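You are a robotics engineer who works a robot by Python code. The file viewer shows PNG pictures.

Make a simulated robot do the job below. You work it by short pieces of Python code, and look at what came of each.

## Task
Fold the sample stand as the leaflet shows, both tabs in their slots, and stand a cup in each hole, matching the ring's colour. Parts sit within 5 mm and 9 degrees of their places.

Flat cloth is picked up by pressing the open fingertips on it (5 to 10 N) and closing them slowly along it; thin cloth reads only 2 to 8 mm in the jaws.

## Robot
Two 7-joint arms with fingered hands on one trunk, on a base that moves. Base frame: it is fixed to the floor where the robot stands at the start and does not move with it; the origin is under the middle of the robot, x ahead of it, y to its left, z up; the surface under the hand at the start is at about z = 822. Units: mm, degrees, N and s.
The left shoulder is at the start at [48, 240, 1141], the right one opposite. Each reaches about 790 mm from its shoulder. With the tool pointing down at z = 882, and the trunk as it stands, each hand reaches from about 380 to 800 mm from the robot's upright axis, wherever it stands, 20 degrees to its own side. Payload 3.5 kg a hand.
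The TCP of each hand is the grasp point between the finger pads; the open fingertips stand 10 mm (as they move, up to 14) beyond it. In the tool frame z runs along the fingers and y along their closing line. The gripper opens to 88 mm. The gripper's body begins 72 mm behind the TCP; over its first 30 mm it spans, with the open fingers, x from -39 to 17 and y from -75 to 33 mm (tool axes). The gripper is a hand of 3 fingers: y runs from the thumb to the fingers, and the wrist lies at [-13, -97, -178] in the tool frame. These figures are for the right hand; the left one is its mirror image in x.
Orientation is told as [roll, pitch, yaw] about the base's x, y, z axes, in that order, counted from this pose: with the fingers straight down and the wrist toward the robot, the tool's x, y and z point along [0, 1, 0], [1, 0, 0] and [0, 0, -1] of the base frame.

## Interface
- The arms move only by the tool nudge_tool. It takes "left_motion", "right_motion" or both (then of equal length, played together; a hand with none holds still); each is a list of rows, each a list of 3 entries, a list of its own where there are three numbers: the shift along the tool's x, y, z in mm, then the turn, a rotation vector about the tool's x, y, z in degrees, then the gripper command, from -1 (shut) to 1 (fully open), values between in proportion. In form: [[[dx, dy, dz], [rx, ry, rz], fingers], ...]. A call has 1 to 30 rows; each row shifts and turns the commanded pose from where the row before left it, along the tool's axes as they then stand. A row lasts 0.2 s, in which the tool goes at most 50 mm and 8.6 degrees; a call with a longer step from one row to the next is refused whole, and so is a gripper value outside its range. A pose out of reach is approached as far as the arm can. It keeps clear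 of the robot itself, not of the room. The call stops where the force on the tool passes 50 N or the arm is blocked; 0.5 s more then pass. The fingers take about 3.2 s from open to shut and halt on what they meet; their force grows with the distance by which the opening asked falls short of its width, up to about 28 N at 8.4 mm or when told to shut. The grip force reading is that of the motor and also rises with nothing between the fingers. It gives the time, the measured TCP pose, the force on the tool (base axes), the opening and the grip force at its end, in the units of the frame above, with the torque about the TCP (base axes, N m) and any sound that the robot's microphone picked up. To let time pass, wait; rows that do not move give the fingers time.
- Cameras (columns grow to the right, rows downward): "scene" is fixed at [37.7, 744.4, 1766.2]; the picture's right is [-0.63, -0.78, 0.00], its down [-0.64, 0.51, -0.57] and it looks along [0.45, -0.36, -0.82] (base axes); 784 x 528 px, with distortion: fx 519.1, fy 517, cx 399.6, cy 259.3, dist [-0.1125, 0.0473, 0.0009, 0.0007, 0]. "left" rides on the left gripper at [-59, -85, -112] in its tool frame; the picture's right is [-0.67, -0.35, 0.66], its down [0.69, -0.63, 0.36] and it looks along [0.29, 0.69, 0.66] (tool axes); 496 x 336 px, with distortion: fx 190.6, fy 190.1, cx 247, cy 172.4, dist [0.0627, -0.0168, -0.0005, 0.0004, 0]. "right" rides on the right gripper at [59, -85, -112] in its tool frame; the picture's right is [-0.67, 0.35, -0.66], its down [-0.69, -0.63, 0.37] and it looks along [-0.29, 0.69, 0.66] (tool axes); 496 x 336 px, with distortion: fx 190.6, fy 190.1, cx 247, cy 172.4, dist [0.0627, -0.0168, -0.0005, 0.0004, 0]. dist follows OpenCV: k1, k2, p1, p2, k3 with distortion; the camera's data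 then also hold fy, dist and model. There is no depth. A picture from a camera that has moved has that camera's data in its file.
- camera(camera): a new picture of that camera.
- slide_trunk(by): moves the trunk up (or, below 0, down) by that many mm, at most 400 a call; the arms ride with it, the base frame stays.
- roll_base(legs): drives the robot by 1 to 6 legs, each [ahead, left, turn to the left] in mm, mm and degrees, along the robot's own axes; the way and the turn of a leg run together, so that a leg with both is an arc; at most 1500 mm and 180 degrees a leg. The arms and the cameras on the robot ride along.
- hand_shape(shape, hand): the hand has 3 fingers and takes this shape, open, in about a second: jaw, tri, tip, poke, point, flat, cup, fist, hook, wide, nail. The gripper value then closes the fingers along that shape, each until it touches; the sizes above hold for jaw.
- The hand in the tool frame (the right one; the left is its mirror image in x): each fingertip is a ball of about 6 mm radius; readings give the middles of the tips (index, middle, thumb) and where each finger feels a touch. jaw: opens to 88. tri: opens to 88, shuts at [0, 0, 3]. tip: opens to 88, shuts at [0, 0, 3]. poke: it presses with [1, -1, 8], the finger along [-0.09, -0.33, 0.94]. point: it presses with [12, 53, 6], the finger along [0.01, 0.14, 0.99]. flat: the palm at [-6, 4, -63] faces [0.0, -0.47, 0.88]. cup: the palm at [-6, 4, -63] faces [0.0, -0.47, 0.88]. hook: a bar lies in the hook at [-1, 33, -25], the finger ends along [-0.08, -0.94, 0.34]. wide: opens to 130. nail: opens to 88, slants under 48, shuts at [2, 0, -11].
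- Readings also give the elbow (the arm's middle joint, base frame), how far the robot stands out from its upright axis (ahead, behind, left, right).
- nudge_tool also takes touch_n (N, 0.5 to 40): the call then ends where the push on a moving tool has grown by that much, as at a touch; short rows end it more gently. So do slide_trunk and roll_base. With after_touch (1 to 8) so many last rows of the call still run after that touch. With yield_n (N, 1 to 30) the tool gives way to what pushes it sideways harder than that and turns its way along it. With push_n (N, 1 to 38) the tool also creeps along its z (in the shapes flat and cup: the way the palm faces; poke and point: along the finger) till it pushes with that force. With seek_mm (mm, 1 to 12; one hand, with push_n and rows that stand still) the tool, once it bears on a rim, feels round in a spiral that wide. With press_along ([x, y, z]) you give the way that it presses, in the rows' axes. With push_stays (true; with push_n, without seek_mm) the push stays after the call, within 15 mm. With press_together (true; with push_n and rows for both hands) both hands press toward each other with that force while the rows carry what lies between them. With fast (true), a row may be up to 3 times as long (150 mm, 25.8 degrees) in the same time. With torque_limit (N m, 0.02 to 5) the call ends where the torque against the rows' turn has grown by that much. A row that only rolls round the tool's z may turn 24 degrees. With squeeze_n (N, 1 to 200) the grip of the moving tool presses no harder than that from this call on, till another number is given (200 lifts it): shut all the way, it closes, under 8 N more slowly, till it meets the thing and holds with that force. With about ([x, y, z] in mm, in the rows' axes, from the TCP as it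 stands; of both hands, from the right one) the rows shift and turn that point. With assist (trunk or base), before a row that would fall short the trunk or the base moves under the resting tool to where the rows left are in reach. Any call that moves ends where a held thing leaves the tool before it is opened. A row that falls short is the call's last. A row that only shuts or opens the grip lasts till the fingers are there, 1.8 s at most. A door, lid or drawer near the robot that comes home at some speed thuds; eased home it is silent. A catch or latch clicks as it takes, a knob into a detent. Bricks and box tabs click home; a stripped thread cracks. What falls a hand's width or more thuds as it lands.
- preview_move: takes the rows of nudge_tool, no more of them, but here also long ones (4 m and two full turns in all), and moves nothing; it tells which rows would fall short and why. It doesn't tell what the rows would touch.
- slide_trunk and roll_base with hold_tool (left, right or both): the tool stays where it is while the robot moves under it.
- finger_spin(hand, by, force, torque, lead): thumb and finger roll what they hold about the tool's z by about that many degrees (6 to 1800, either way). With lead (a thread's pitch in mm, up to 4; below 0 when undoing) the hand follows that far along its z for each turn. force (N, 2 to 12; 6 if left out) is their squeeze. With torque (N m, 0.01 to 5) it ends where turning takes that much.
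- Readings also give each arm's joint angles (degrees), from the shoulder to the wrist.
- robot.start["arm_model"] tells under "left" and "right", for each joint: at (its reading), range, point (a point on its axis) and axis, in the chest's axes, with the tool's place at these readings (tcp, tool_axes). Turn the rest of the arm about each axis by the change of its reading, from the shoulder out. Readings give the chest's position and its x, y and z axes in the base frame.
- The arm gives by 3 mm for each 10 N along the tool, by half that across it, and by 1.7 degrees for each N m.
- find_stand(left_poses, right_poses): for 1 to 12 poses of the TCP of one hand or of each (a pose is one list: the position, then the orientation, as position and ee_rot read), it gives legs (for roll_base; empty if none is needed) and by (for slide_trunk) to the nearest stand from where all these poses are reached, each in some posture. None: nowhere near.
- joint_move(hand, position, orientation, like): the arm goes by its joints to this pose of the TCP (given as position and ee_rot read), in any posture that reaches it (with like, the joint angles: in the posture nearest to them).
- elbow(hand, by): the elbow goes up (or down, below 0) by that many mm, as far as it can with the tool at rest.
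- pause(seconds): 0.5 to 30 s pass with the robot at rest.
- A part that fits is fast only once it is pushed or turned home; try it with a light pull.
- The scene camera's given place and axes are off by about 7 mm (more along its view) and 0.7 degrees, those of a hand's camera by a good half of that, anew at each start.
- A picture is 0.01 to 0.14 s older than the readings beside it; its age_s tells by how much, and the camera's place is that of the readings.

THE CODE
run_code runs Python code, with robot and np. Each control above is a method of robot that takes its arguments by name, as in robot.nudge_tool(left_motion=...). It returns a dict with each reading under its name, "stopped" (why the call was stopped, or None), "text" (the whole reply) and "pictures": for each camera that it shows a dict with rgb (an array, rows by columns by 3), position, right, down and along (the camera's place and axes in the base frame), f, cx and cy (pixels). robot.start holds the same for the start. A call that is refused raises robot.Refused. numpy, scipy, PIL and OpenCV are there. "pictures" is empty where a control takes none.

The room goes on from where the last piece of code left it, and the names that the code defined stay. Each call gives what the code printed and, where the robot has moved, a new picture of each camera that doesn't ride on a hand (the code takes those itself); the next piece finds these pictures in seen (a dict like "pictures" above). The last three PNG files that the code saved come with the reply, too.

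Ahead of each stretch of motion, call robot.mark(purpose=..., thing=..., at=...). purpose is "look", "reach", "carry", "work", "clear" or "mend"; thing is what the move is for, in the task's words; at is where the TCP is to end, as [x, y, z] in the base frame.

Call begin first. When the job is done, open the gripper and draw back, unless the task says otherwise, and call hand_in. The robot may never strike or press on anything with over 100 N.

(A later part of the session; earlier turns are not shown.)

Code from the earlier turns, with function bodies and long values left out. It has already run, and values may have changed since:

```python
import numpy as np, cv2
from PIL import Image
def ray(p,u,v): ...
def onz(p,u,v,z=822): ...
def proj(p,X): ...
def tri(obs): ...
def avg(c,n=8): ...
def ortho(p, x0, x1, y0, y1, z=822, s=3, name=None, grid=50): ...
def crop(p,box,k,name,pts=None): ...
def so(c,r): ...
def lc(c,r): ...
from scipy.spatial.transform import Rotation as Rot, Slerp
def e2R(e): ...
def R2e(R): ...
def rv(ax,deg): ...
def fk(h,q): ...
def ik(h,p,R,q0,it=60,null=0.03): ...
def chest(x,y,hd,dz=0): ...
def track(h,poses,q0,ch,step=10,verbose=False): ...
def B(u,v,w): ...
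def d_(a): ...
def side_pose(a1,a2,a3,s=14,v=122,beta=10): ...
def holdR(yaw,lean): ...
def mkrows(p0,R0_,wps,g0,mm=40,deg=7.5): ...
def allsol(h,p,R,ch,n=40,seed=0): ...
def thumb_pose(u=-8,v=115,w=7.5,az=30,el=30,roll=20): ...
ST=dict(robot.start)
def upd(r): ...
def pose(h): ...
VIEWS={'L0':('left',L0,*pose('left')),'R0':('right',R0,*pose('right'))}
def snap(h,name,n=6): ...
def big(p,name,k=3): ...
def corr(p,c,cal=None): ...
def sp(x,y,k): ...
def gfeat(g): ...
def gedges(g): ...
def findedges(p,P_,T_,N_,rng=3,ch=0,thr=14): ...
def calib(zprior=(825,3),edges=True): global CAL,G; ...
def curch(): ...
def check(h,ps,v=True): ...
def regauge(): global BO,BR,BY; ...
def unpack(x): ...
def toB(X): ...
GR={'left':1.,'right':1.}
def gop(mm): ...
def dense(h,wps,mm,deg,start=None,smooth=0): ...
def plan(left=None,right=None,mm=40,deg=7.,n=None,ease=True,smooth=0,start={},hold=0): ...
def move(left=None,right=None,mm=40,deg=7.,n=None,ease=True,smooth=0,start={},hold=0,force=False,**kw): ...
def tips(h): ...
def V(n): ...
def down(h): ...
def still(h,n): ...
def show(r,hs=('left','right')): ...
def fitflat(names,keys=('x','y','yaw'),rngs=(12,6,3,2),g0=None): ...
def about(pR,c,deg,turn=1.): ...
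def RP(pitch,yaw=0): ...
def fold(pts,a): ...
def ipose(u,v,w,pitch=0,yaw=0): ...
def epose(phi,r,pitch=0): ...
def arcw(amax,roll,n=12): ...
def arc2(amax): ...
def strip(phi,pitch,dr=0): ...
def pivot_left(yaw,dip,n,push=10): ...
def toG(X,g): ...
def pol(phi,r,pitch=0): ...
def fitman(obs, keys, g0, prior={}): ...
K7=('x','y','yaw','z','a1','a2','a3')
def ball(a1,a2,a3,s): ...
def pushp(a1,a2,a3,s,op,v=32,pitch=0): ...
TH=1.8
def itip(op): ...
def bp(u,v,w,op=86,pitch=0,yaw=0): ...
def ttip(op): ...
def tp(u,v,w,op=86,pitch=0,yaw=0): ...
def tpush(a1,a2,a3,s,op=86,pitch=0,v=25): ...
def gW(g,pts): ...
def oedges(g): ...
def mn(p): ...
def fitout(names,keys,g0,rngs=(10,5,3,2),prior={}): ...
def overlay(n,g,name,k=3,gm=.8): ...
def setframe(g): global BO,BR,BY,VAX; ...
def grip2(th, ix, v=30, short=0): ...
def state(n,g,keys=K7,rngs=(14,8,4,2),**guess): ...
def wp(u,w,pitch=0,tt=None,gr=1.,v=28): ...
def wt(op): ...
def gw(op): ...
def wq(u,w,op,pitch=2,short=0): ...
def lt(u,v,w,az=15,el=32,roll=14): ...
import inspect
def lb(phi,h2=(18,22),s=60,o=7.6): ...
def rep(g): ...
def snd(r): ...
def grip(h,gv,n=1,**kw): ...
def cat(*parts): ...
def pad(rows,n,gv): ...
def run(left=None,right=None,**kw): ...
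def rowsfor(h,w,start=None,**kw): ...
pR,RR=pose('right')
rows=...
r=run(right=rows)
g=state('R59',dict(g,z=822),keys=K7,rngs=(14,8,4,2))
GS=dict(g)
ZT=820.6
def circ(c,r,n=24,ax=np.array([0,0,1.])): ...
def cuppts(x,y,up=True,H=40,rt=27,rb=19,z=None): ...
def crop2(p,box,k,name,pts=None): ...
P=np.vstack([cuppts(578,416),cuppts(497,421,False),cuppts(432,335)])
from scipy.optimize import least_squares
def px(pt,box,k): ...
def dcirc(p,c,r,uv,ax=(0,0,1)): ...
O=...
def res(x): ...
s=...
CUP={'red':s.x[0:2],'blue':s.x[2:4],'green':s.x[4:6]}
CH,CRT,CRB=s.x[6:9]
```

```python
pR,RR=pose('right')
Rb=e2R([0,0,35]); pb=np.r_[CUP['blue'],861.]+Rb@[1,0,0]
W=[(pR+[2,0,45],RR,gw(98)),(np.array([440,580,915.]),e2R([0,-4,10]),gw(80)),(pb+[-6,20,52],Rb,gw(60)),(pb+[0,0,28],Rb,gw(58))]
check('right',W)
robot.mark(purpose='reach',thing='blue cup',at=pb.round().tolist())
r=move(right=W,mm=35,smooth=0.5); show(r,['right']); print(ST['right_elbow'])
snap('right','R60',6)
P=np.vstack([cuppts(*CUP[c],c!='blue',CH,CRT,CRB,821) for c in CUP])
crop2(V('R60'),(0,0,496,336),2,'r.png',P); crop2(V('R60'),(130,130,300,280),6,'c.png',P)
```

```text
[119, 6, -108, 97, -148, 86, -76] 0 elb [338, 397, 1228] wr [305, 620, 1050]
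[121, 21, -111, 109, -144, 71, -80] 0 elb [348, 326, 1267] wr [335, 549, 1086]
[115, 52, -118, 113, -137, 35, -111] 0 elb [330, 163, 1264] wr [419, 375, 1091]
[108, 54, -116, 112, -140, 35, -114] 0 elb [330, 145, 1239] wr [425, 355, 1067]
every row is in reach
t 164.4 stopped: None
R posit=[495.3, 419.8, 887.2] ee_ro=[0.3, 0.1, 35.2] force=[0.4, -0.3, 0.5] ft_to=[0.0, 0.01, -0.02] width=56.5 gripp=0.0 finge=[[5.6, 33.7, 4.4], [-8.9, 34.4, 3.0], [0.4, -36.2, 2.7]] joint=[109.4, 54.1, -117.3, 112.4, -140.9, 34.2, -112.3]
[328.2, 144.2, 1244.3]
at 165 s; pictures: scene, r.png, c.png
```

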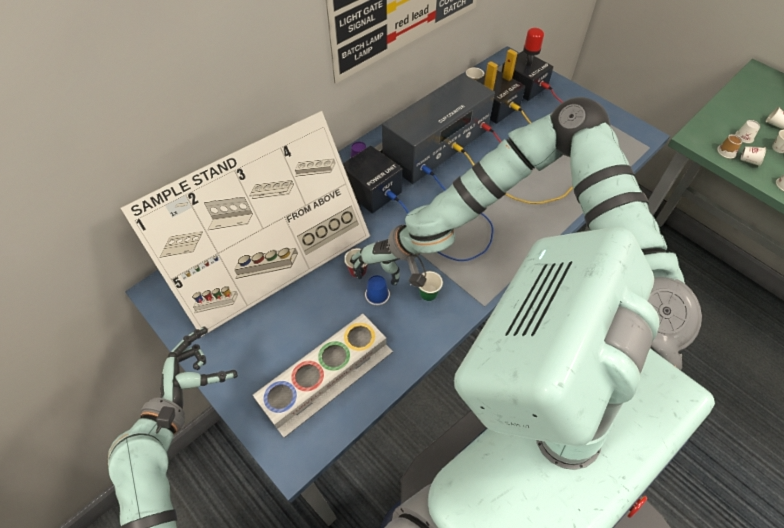

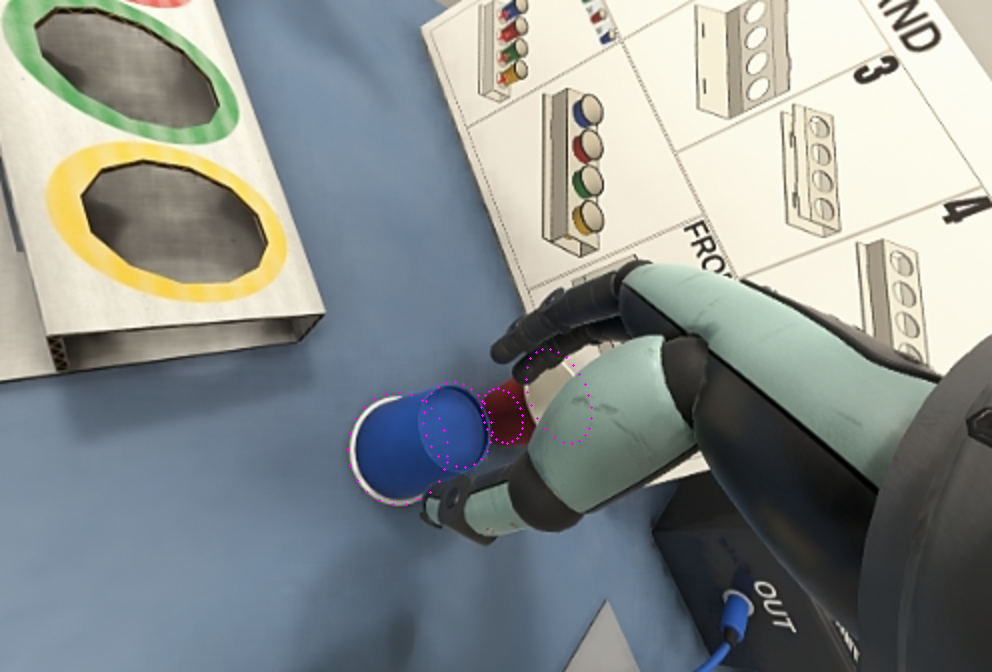

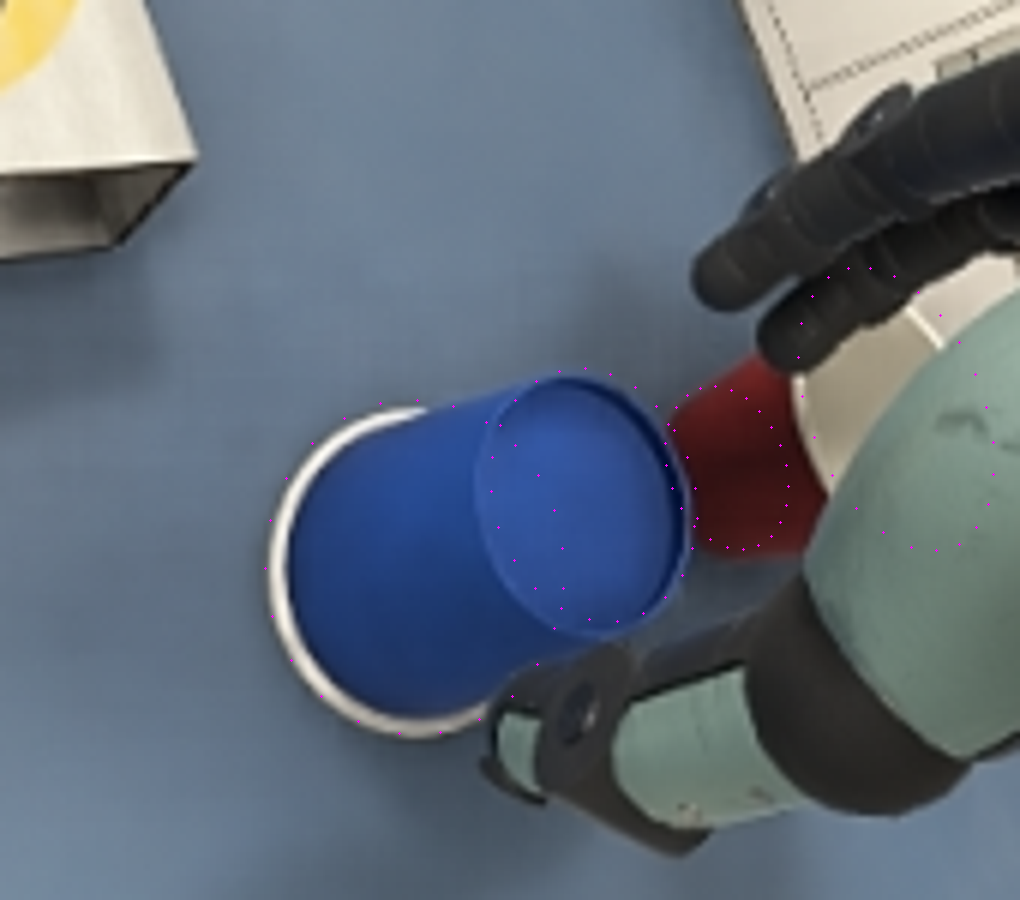

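```python
pb=np.r_[CUP['blue']+[-0.7,-0.3],861.5]+Rb@[1,0.8,0]
robot.mark(purpose='reach',thing='blue cup',at=pb.round().tolist())
r=move(right=[(pb,Rb,gw(52))],mm=12); show(r,['right'])
r=grip('right',-1,1,squeeze_n=3.5); show(r,['right'])
snap('right','R61',3)
crop2(V('R61'),(130,130,300,280),6,'c.png',P)
```

```text
t 166.8 stopped: None
R posit=[498.5, 422.7, 860.8] ee_ro=[0.3, 0.1, 35.2] force=[-0.6, -0.3, 0.8] ft_to=[-0.03, 0.01, 0.01] width=51.1 gripp=0.1 finge=[[5.3, 31.6, 3.1], [-9.1, 32.2, 3.0], [0.1, -32.3, 2.2]] joint=[105.0, 51.9, -116.0, 109.9, -145.3, 34.8, -110.4]
t 168.3 stopped: None
R posit=[499.1, 421.5, 862.4] ee_ro=[0.3, 0.2, 35.1] force=[-0.5, 0.8, 0.0] ft_to=[0.0, 0.03, -0.02] width=33.7 gripp=3.6 finge=[[5.8, 22.3, 2.8], [-8.5, 21.5, 2.9], [-0.1, -23.8, 2.0]] joint=[105.1, 52.1, -116.0, 110.1, -145.2, 34.8, -110.5]
   left_mean force : [-0.05, -0.06, 0.12]
   right_mean force : [-0.07, -0.11, 0.01]
   right_touch : [[4.1, 17.5, 4.3], [-7.0, 17.3, 4.0], [-1.1, -19.1, 2.8]]
at 169 s; pictures: scene, c.png
```

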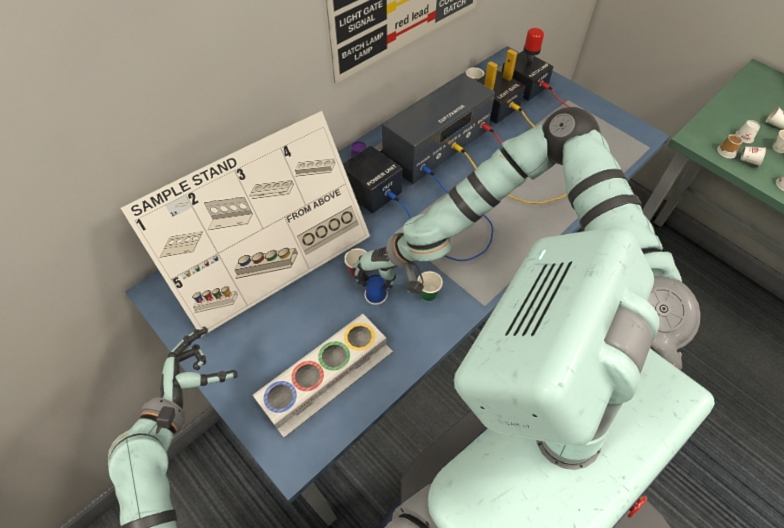

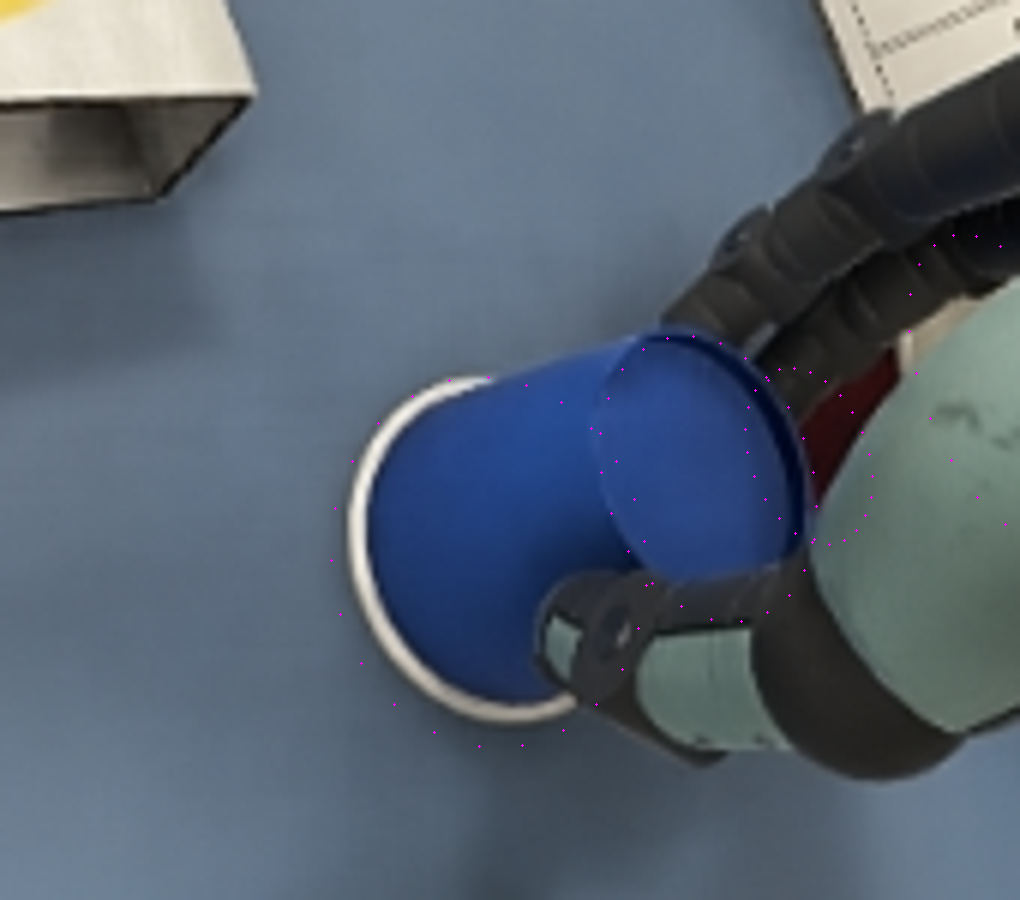

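```python
pR,RR=pose('right')
RH=e2R([88,0,8]); LH=e2R([-92,0,8]); pH=np.array([500,490,990.]); axh=RH[:,2]
WR=[(pR+[0,0,45],RR),(np.array([500,440,955.]),e2R([35,0,25])),(pH,RH)]
WL=[(pH+axh*85,LH,gop(70))]
check('right',WR); check('left',WL)
robot.mark(purpose='carry',thing='blue cup (turn it over between the hands)',at=pH.round().tolist())
upd(robot.hand_shape(shape='jaw',hand='left')); GR['left']=1.
r=move(left=WL,right=WR,mm=25,deg=7.5,smooth=0.5); show(r,['left','right']); print(ST['right_elbow'],ST['left_elbow'])
snap('right','R62',4); snap('left','L62',4)
crop2(V('R62'),(0,0,496,336),2,'r.png'); crop2(V('L62'),(0,0,496,336),2,'l.png')
```

```text
[111, 55, -116, 112, -134, 35, -118] 0 elb [327, 144, 1252] wr [428, 355, 1086]
[98, 65, -101, 107, -81, 19, -145] 0 elb [302, 87, 1211] wr [460, 297, 1093]
[42, 47, -44, 105, -73, 12, -147] 0 elb [237, 87, 977] wr [429, 300, 984]
every row is in reach
[20, 33, -21, 116, 63, -22, 78] 0 elb [140, 895, 892] wr [368, 736, 968]
every row is in reach
t 176.6 stopped: None
L posit=[487.7, 576.2, 985.3] ee_ro=[-91.7, 0.0, 8.1] force=[0.1, -0.3, 0.1] ft_to=[0.02, 0.03, -0.02] width=68.4 gripp=0.1 finge=[[-5.0, 40.6, 3.3], [9.7, 41.3, 2.3], [0.2, -42.5, 2.1]] joint=[19.2, 32.4, -20.3, 116.6, 62.7, -23.7, 78.1]
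R posit=[499.2, 491.2, 990.1] ee_ro=[87.7, -0.5, 7.5] force=[0.5, 0.4, 0.3] ft_to=[-0.01, 0.03, 0.01] width=30.7 gripp=3.7 finge=[[5.3, 20.8, 3.7], [-9.2, 19.4, 2.8], [-0.5, -21.9, 2.0]] joint=[44.5, 50.1, -47.7, 106.9, -64.9, 7.0, -151.0]
   right_touch : [[4.0, 15.9, 3.9], [-7.4, 15.1, 3.4], [0.8, -16.4, 3.9]]
[240.2, 79.6, 990.8] [136.5, 897.1, 887.2]
at 177 s; pictures: scene, r.png, l.png
```

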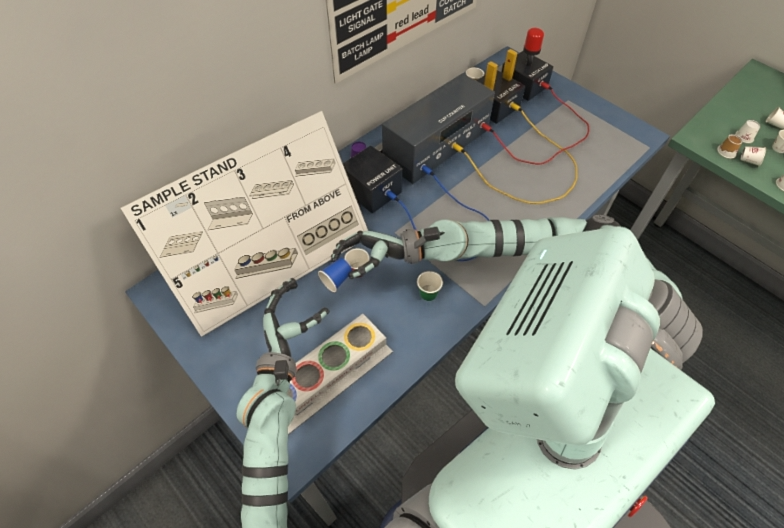

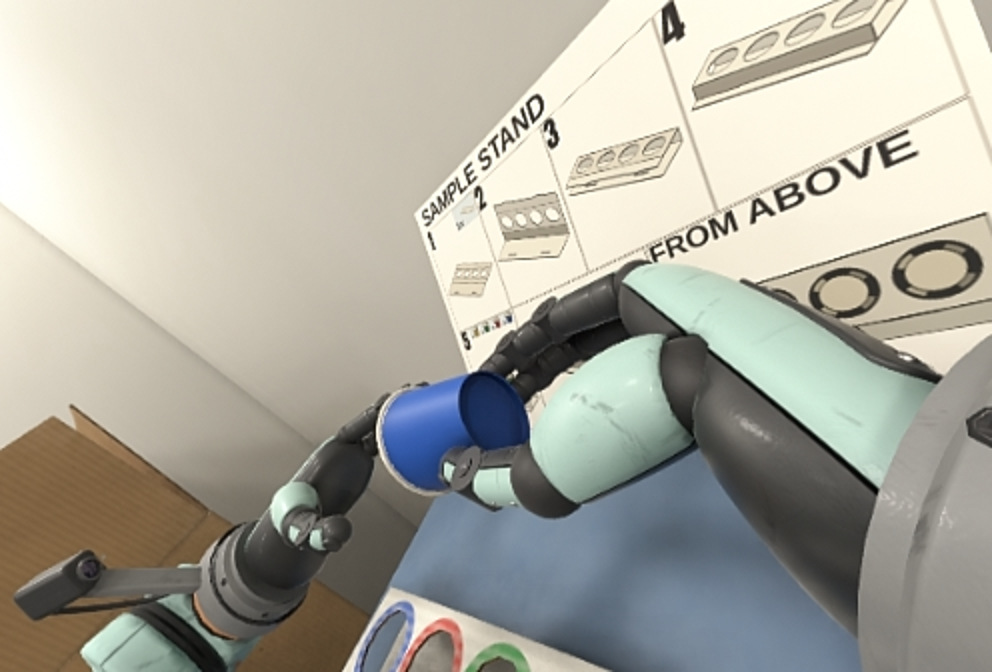

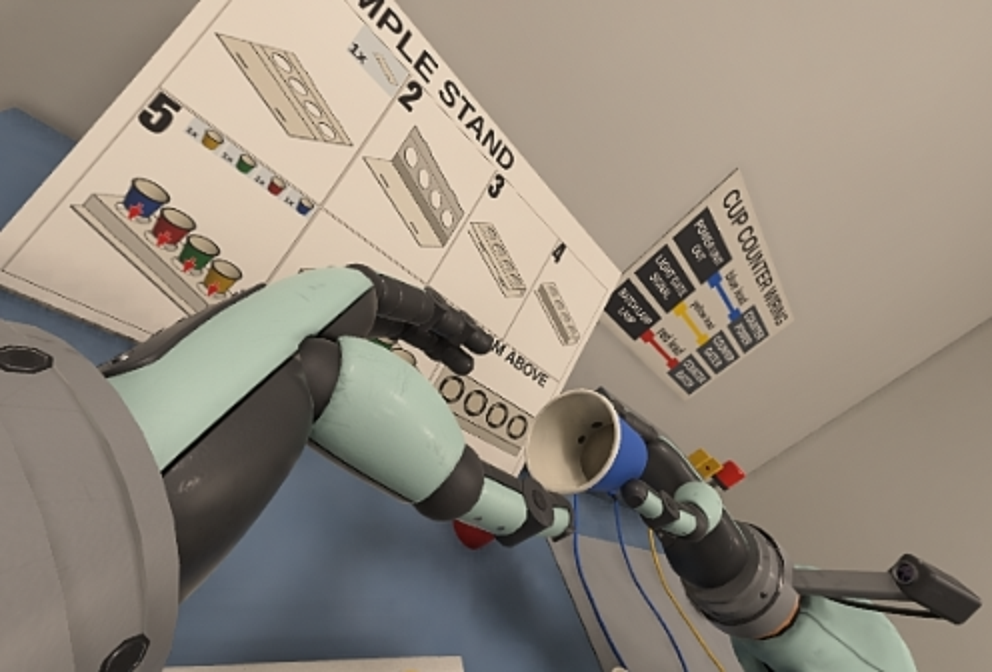

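```python
def fitcup(obs,c0,ax0,prior=0.02):
    ax0=np.array(ax0,float); e1=np.cross(ax0,[1,0,0]) if abs(ax0[0])<.9 else np.cross(ax0,[0,1,0]); e1/=np.linalg.norm(e1); e2=np.cross(ax0,e1)
    def un(x):
        a=ax0+e1*x[3]/57.3+e2*x[4]/57.3; return np.array(c0)+x[:3],a/np.linalg.norm(a)
    def f(x):
        c,a=un(x); out=list(prior*x)
        for n,box,k,rim,bot in obs:
            p=V(n)
            if rim: out+=dcirc(p,c-1.2*a,CRT,[px(q,box,k) for q in rim],a)
            if bot: out+=dcirc(p,c-CH*a,CRB,[px(q,box,k) for q in bot],a)
        return np.array(out)
    s=least_squares(f,np.zeros(5),jac=lambda x:np.stack([(f(x+e*.2)-f(x-e*.2))/.4 for e in np.eye(5)],1))
    return (*un(s.x),np.abs(s.fun[5:]).mean())
pR,RR=pose('right'); pL,RL=pose('left')
c,a,e=fitcup([('L62',(0,0),2,[(526,447),(545,405),(580,389),(612,405),(621,435),(610,470),(572,494),(540,480)],[(648,455)]),
 ('R62',(0,0),2,[(377,432),(392,395),(430,497),(395,478)],[(457,402),(482,370),(520,395),(530,422),(500,450)])],pR+RR@[-1,0,44],RR[:,2])
print(c.round(1),a.round(3),e,'in R tool',(RR.T@(c-pR)).round(1),(RR.T@a).round(3))
assert e<1.2 and np.linalg.norm(RR.T@(c-pR)-[-1,0,44])<9
def align(R,z):
    z=np.array(z)/np.linalg.norm(z); w=np.cross(R[:,2],z); return Rot.from_rotvec(w/np.linalg.norm(w)*np.arcsin(np.linalg.norm(w))).as_matrix()@R
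RG=align(RL,-a); pG=c-a*6.0+RG@[-1,0.5,0]
robot.mark(purpose='reach',thing='blue cup (take it by the rim)',at=pG.round().tolist())
r=move(left=[(pG+a*22,RG,gop(70)),(pG,RG,gop(68))],mm=14); show(r,['left','right'])
r=grip('left',-1,1,squeeze_n=3); show(r,['left','right'])
snap('right','R63',1); snap('left','L63',1)
crop2(V('R63'),(130,130,300,300),5,'r.png'); crop2(V('L63'),(190,130,360,300),5,'l.png')
```

```text
[495.3 530.1 987.6] [-0.07  0.99 -0.09] 1.5984018971487703 in R tool [-1.   1.2 39.2] [-0.05  0.06  1.  ]
Traceback (most recent call last):
  File "code81", line 18, in <module>
    assert e<1.2 and np.linalg.norm(RR.T@(c-pR)-[-1,0,44])<9
           ^^^^^^^^^^^^^^^^^^^^^^^^^^^^^^^^^^^^^^^^^^^^^^^^^
AssertionError
at 177 s; pictures: none, as the robot has not moved
```

```python
snap('right','R62',2); snap('left','L62',2)
PP=np.vstack([circ(c-1.2*a,CRT,24,a),circ(c-CH*a,CRB,24,a),tips('right'),tips('left')])
crop2(V('R62'),(150,160,290,290),7,'r.png',PP); crop2(V('L62'),(220,150,360,280),7,'l.png',PP)
```

```text
at 177 s; pictures: r.png, l.png
```

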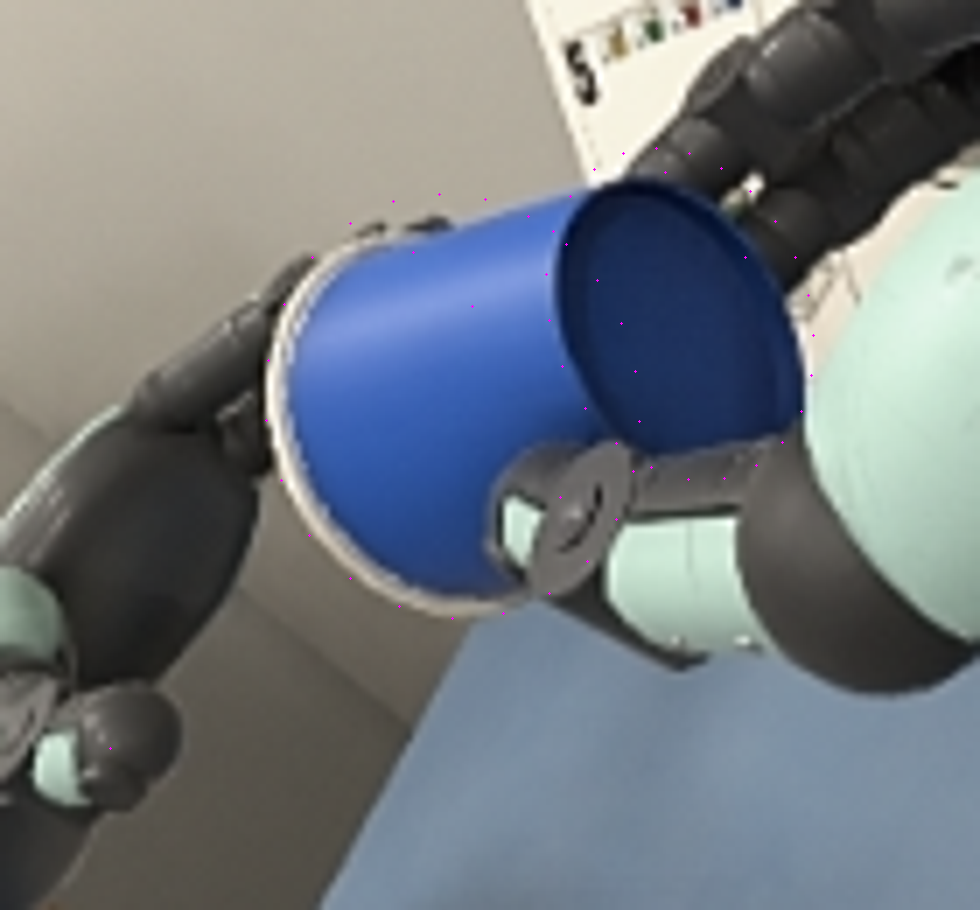

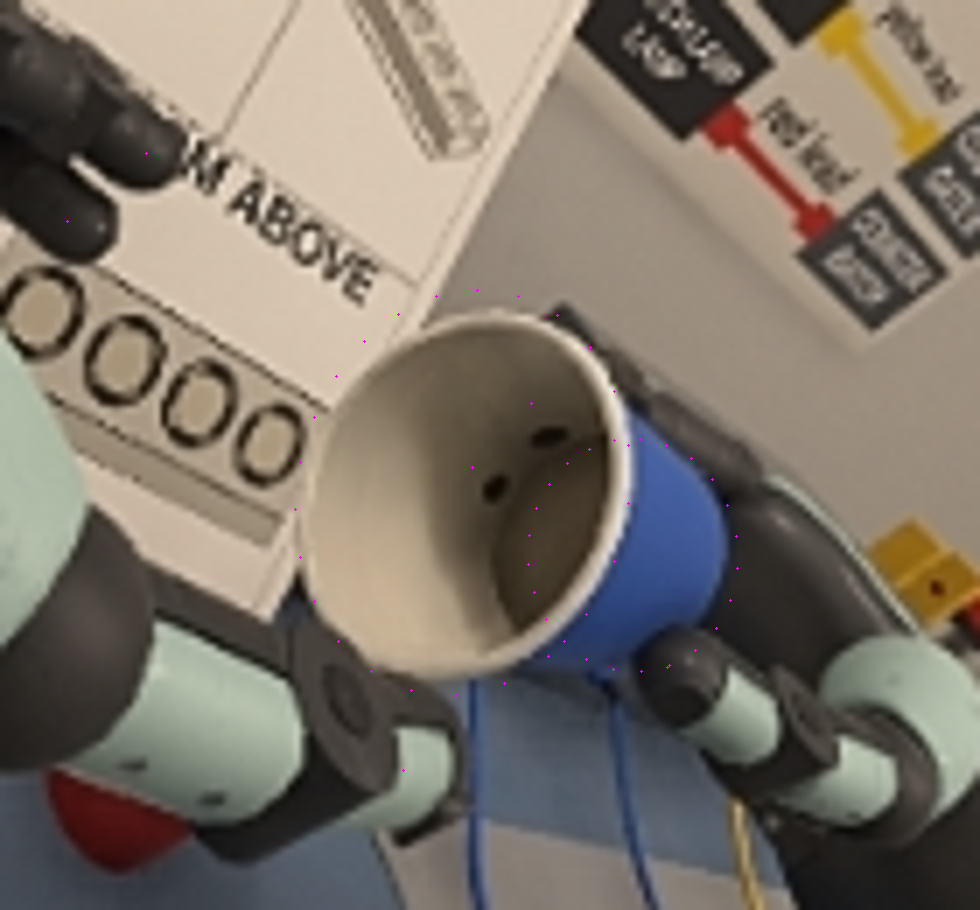

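```python
def oval(c,r,a,yd,k1,k2,n=120):
    e2=yd-a*(yd@a); e2/=np.linalg.norm(e2); e1=np.cross(e2,a); t=np.linspace(0,2*np.pi,n,endpoint=False)
    return c+r*(np.outer(np.cos(t),e1)*(1+k1)+np.outer(np.sin(t),e2)*(1+k2))
def dcurve(p,X,uv):
    cnt=proj(p,X).astype(np.float32).reshape(-1,1,2)
    return [cv2.pointPolygonTest(cnt*10,(float(u*10),float(v*10)),True)/10 for u,v in uv]
def fitcup2(obs,c0,ax0,yd,prior=0.03):
    ax0=np.array(ax0,float); e1=np.cross(ax0,yd); e1/=np.linalg.norm(e1); e2=np.cross(ax0,e1)
    def un(x):
        a=ax0+e1*x[3]/57.3+e2*x[4]/57.3; return np.array(c0)+x[:3],a/np.linalg.norm(a)
    def f(x):
        c,a=un(x); out=list(prior*x)
        for n,box,k,rim,bot in obs:
            p=V(n)
            if rim: out+=dcurve(p,oval(c-1.2*a,CRT,a,yd,x[5]/100,x[6]/100),[px(q,box,k) for q in rim])
            if bot: out+=dcurve(p,oval(c-CH*a,CRB,a,yd,x[5]/100,x[6]/100),[px(q,box,k) for q in bot])
        return np.array(out)
    s=least_squares(f,np.zeros(7),jac=lambda x:np.stack([(f(x+e*.2)-f(x-e*.2))/.4 for e in np.eye(7)],1))
    return (*un(s.x),s.x[5:],np.abs(s.fun[7:]).mean())
c,a,kk,e=fitcup2([('L62',(220,150),7,[(299,530),(335,408),(420,330),(500,310),(590,352),(634,470),(600,585),(520,662),(425,681),(340,640)],[(727,540),(700,615)]),
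 ('R62',(150,160),7,[(266,400),(285,305),(345,245),(295,515),(380,595),(465,617)],[(555,290),(580,205),(640,179),(740,235),(806,380),(610,430)])],pR+RR@[-1,0,42],RR[:,2],RR[:,1])
print(c.round(1),a.round(3),kk.round(1),e,'in R tool',(RR.T@(c-pR)).round(1),(RR.T@a).round(3))
assert e<0.8
RG=align(RL,-a); pG=c-a*6.0+RG@[-1,0.5,0]
robot.mark(purpose='reach',thing='blue cup (take it by the rim)',at=pG.round().tolist())
r=run(left=rowsfor('left',[(pG+a*22,RG,gop(68)),(pG,RG,gop(64))],mm=14),right=pad([],1,-1),squeeze_n=2); show(r,['left','right'])
r=grip('left',-1,1,squeeze_n=1.5); show(r,['left','right'])
snap('right','R63',1); snap('left','L63',1)
crop2(V('R63'),(130,130,300,300),5,'r.png'); crop2(V('L63'),(190,130,360,300),5,'l.png')
```

```text
[492.5 531.6 988. ] [-0.11  0.99 -0.04] [ -3.2 -12.4] 0.4055037516819457 in R tool [-0.4 -1.4 41. ] [-0.01  0.02  1.  ]
Traceback (most recent call last):
  File "code83", line 24, in <module>
    RG=align(RL,-a); pG=c-a*6.0+RG@[-1,0.5,0]
       ^^^^^
NameError: name 'align' is not defined
at 177 s; pictures: none, as the robot has not moved
```

```python
def align(R,z):
    z=np.array(z)/np.linalg.norm(z); w=np.cross(R[:,2],z); n=np.linalg.norm(w)
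    return R if n<1e-6 else Rot.from_rotvec(w/n*np.arcsin(n)).as_matrix()@R
RG=align(RL,-a); pG=c-a*6.0+RG@[-1,0.5,0]
robot.mark(purpose='reach',thing='blue cup (take it by the rim)',at=pG.round().tolist())
r=run(left=rowsfor('left',[(pG+a*22,RG,gop(68)),(pG,RG,gop(62))],mm=14),right=pad([],1,-1),squeeze_n=2); show(r,['left','right'])
r=grip('left',-1,1,squeeze_n=1.5); show(r,['left','right'])
snap('right','R63',1); snap('left','L63',1)
crop2(V('R63'),(130,130,300,300),5,'r.png'); crop2(V('L63'),(190,130,360,300),5,'l.png')
```

```text
t 178.3 stopped: None
L posit=[493.5, 524.3, 991.2] ee_ro=[-92.8, -0.2, 6.3] force=[-0.8, 0.0, 0.0] ft_to=[-0.03, 0.02, -0.02] width=60.8 gripp=0.1 finge=[[-4.7, 38.3, 3.0], [8.7, 36.5, 2.6], [0.5, -38.2, 2.2]] joint=[22.9, 23.4, -22.5, 113.8, 57.1, -27.5, 80.1]
R posit=[499.3, 490.9, 990.2] ee_ro=[87.6, -0.5, 7.6] force=[0.7, 0.0, 0.2] ft_to=[0.0, 0.01, -0.01] width=28.3 gripp=2.3 finge=[[4.7, 21.4, 3.8], [-9.2, 19.4, 2.8], [0.6, -23.0, 3.5]] joint=[44.5, 50.2, -47.7, 106.9, -64.8, 7.0, -151.0]
   right_touch : [[2.9, 16.2, 3.9], [-8.6, 15.9, 4.9], [0.4, -18.0, 3.6]]
t 180.0 stopped: None
L posit=[493.5, 524.3, 991.3] ee_ro=[-92.8, -0.2, 6.3] force=[-0.3, 0.7, -1.2] ft_to=[0.0, -0.02, -0.01] width=36.5 gripp=1.5 finge=[[-5.7, 22.7, 2.6], [9.0, 23.8, 4.0], [-0.4, -26.1, 2.2]] joint=[22.9, 23.4, -22.4, 113.8, 57.1, -27.5, 80.1]
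R posit=[499.3, 490.8, 990.2] ee_ro=[87.6, -0.5, 7.6] force=[-1.1, 0.6, -0.1] ft_to=[0.0, 0.01, 0.0] width=28.4 gripp=1.9 finge=[[4.3, 19.8, 4.4], [-9.2, 19.4, 2.8], [0.6, -23.0, 3.5]] joint=[44.5, 50.2, -47.7, 106.9, -64.8, 7.0, -150.9]
   left_mean force : [0.03, 0.02, -0.11]
   left_touch : [[-3.5, 17.2, 2.8], [9.3, 18.6, 3.6], [-0.1, -22.0, -3.3]]
   right_mean force : [-0.25, -0.05, -0.06]
   right_touch : [[2.2, 16.0, 4.4], [-7.9, 14.4, 3.3], [-0.2, -17.7, 3.1]]
at 180 s; pictures: scene, r.png, l.png
```

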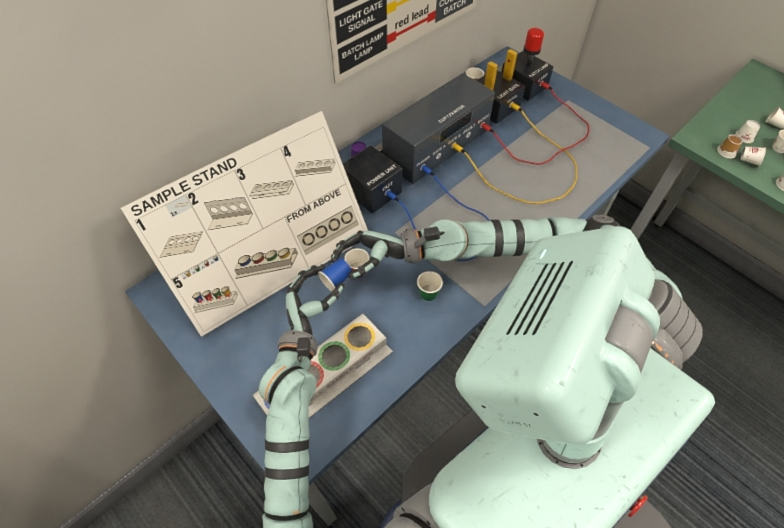

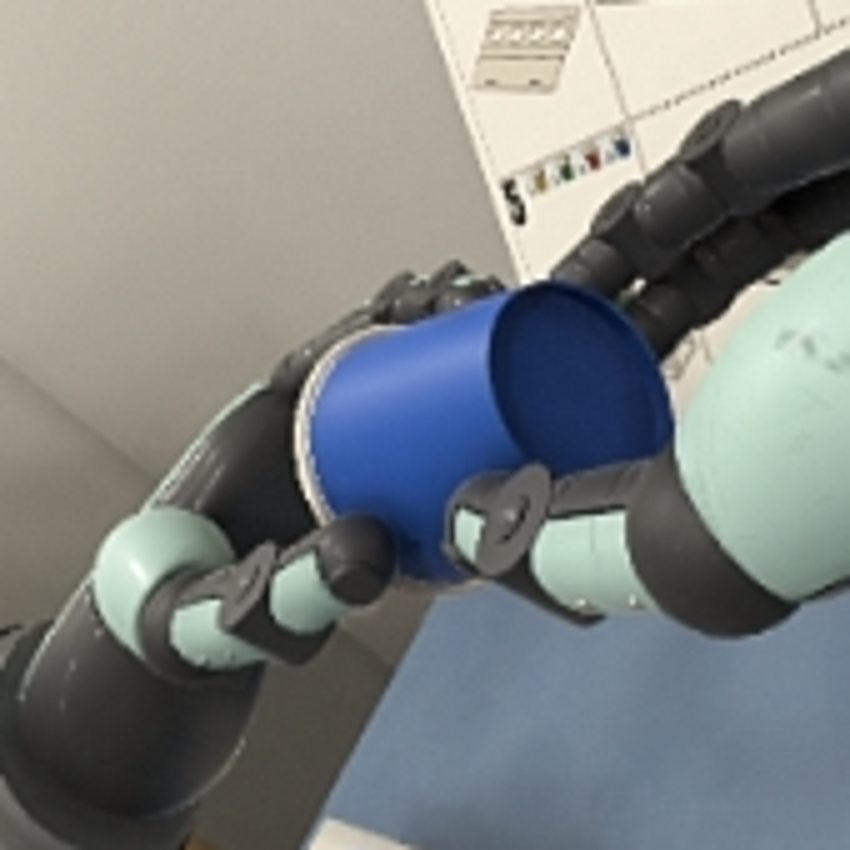

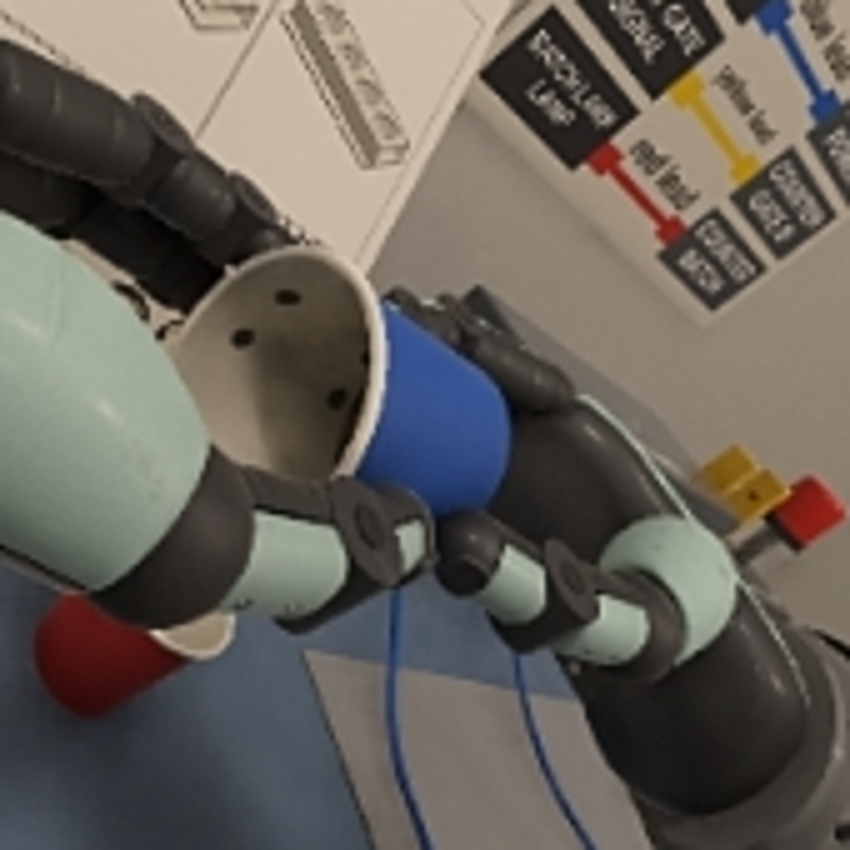

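```python
pR,RR=pose('right')
robot.mark(purpose='clear',thing='blue cup',at=(pR-RR[:,2]*30).round().tolist())
r=run(right=[[[0,0,0],[0,0,0],gw(50)],[[0,0,-8],[0,0,0],gw(56)],[[0,0,-14],[0,0,0],gw(62)],[[0,0,-8],[0,0,0],gw(68)]]); show(r,['left','right'])
snap('right','R64',2); snap('left','L64',2)
crop2(V('R64'),(110,150,260,300),6,'r.png'); crop2(V('L64'),(190,150,330,280),7,'l.png')
```

```text
t 182.3 stopped: None
L posit=[493.6, 524.3, 991.2] ee_ro=[-92.8, -0.2, 6.3] force=[-0.3, -0.3, 0.1] ft_to=[-0.01, -0.03, -0.03] width=36.1 gripp=1.4 finge=[[-5.7, 22.7, 2.6], [9.8, 24.9, 4.1], [-0.4, -26.1, 2.2]] joint=[22.9, 23.4, -22.5, 113.8, 57.1, -27.5, 80.1]
R posit=[501.4, 459.9, 989.4] ee_ro=[87.6, -0.4, 7.6] force=[-0.3, 0.0, 0.1] ft_to=[0.01, 0.0, 0.0] width=68.0 gripp=0.2 finge=[[5.0, 39.9, 3.0], [-9.3, 39.6, 2.9], [-0.2, -40.5, 2.7]] joint=[38.6, 49.8, -39.1, 105.9, -64.2, 15.8, -158.0]
   left_touch : [[-3.0, 17.6, 3.2], [8.9, 19.0, 2.8], [0.1, -22.1, -2.6]]
at 182 s; pictures: scene, r.png, l.png
```

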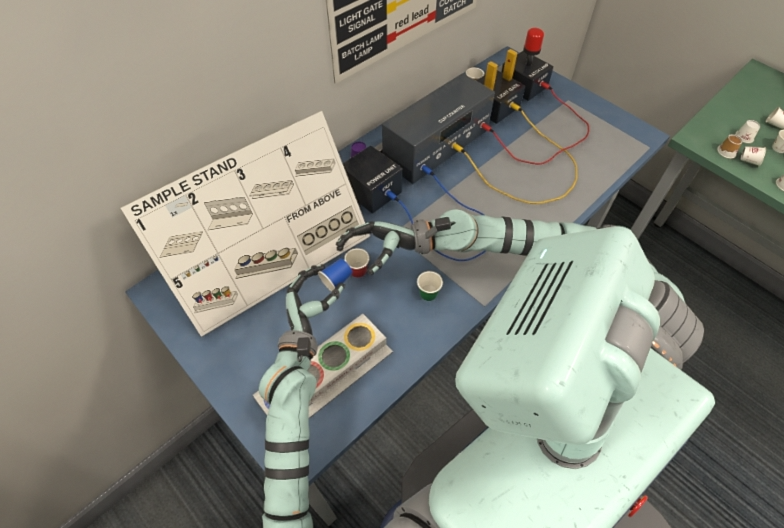

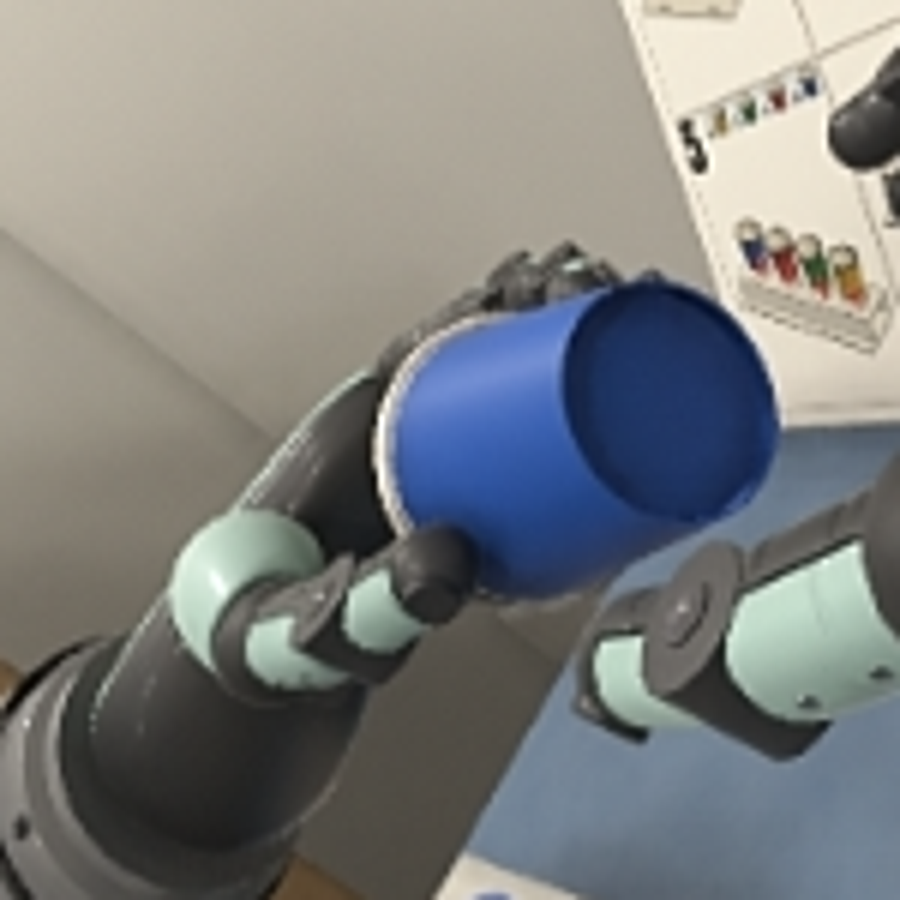

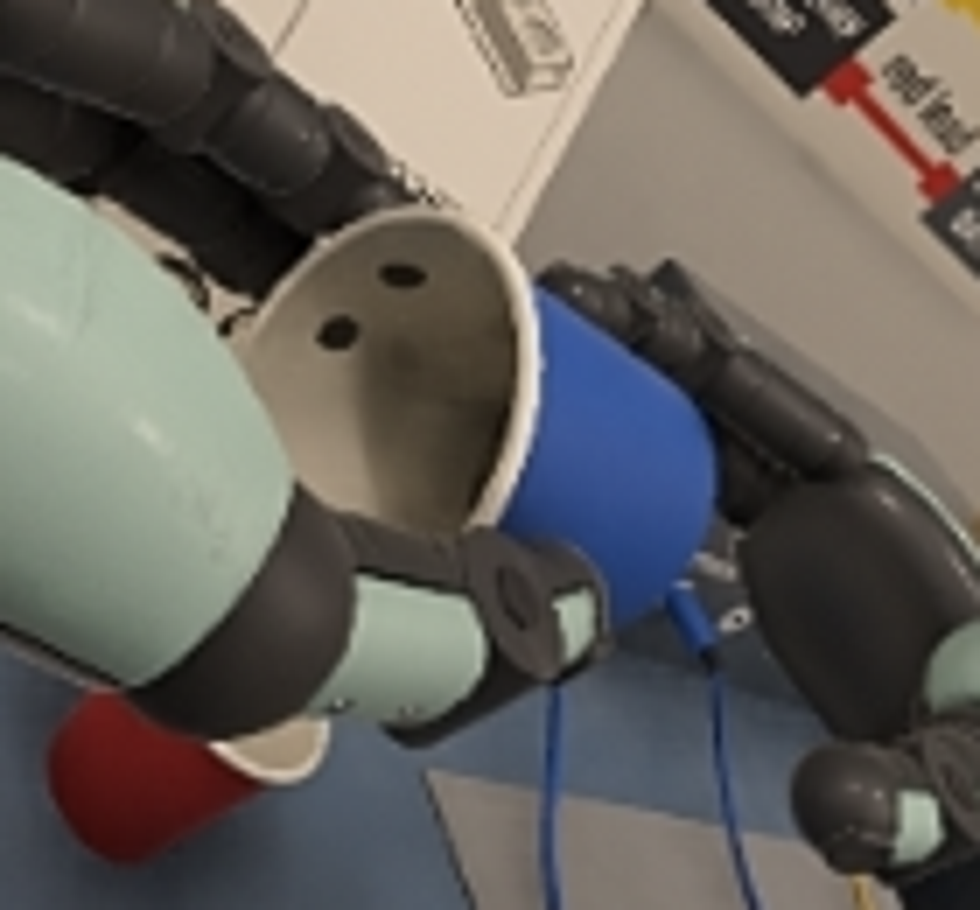

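```python
pL,RL=pose('left'); pR,RR=pose('right')
c,a,kk,e=fitcup2([('L64',(190,150),7,[(262,305),(330,237),(420,203),(500,245),(541,370),(520,480)],[(716,470),(690,560),(640,615)]),
 ('R64',(110,150),6,[(372,450),(395,380),(450,327),(392,525)],[(562,385),(585,315),(650,282),(740,325),(781,425),(745,500),(690,522),(610,485)])],pL+RL@[1,0,-7],-RL[:,2],RL[:,1])
cT=RL.T@(c-pL); aT=RL.T@a; print(cT.round(1),aT.round(3),kk.round(1),e)
def hole(v,g=None):
    g=g or GS; return gW(g,[[g['uh'],v,-TH]])[0]
HOLE={'blue':93,'red':31,'green':-31,'yellow':-93}
hb=hole(93); print(hb.round(1))
def cup_pose(rimc,cT,aT,yaw):
    R_=e2R([0,0,yaw]); a_=R_@aT; w=np.cross(a_,[0,0,1]); n=np.linalg.norm(w)
    if n>1e-6: R_=Rot.from_rotvec(w/n*np.arcsin(n)).as_matrix()@R_
    return np.array(rimc)-R_@cT,R_
pl_,Rl_=cup_pose(hb+[0,0,CH+12],cT,aT,-15)
Rr=e2R([0,0,35]); pr_=np.r_[CUP['red'],888.]+Rr@[1,0.8,0]
WL=[(pL+[-12,45,-4],e2R([-78,0,4])),(np.array([440,680,945.]),e2R([-20,0,-10])),(pl_,Rl_)]
WR=[(pR+[8,-30,-4],e2R([75,0,10]),gw(72)),(pr_+[-10,-4,30],e2R([14,0,31]),gw(72)),(pr_,Rr,gw(72))]
check('left',WL); check('right',WR)
robot.mark(purpose='carry',thing='blue cup',at=(pl_-[0,0,40]).round().tolist())
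r=move(left=WL,right=WR,mm=25,deg=7.5,smooth=0.7); show(r,['left','right']); print(ST['right_elbow'],ST['left_elbow'])
snap('right','R65',4); snap('left','L65',4)
pL,RL=pose('left'); c=pL+RL@cT; a=RL@aT
PP=np.vstack([circ(c-1.2*a,CRT,24,a),circ(c-CH*a,CRB,24,a)]+[circ(hole(v),30.3) for v in HOLE.values()])
crop2(V('L65'),(180,120,440,336),5,'l.png',PP); crop2(V('R65'),(0,0,496,336),2,'r.png',np.vstack([PP,cuppts(*CUP['red'],True,CH,CRT,CRB,821)]))
```

```text
[ 6.5 -0.2 -8.9] [ 0.05  0.01 -1.  ] [ 2.8 -9.5] 0.3804229060605658
[422.  702.9 852.8]
[24, 37, -20, 120, 64, -40, 85] 0 elb [163, 907, 911] wr [373, 739, 1012]
[40, 68, -30, 130, 80, -76, 81] 0 elb [195, 1000, 1056] wr [357, 769, 1108]
[44, 65, -43, 135, 69, -95, 85] 0 elb [212, 988, 1051] wr [327, 726, 1081]
every row is in reach
[44, 57, -41, 105, -76, 25, -152] 0 elb [229, 51, 1016] wr [444, 241, 1019]
[84, 56, -79, 93, -109, 46, -160] 0 elb [321, 104, 1146] wr [506, 316, 1087]
[92, 51, -94, 93, -122, 43, -151] 0 elb [339, 136, 1169] wr [499, 351, 1066]
every row is in reach
t 185.8 stopped: None
L posit=[423.1, 696.8, 903.8] ee_ro=[2.6, -0.4, -15.0] force=[-0.3, -0.7, 0.5] ft_to=[-0.02, 0.0, -0.03] width=36.1 gripp=1.5 finge=[[-5.7, 22.7, 2.6], [9.8, 24.9, 4.1], [-0.4, -26.1, 2.2]] joint=[45.3, 65.7, -43.3, 135.6, 69.0, -94.1, 85.7]
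R posit=[570.9, 417.3, 889.9] ee_ro=[0.1, 0.1, 35.2] force=[0.2, 0.1, 0.1] ft_to=[-0.01, -0.03, -0.02] width=71.7 gripp=0.0 finge=[[5.6, 42.2, 2.6], [-9.1, 41.7, 2.3], [-0.1, -42.5, 3.1]] joint=[85.6, 52.0, -83.8, 93.5, -126.1, 49.4, -156.7]
   left_touch : [[-3.1, 18.3, 2.2], [8.9, 19.1, 3.0], [-0.6, -21.8, -0.9]]
[331.8, 127.6, 1144.2] [214.8, 992.8, 1053.2]
at 186 s; pictures: scene, l.png, r.png
```

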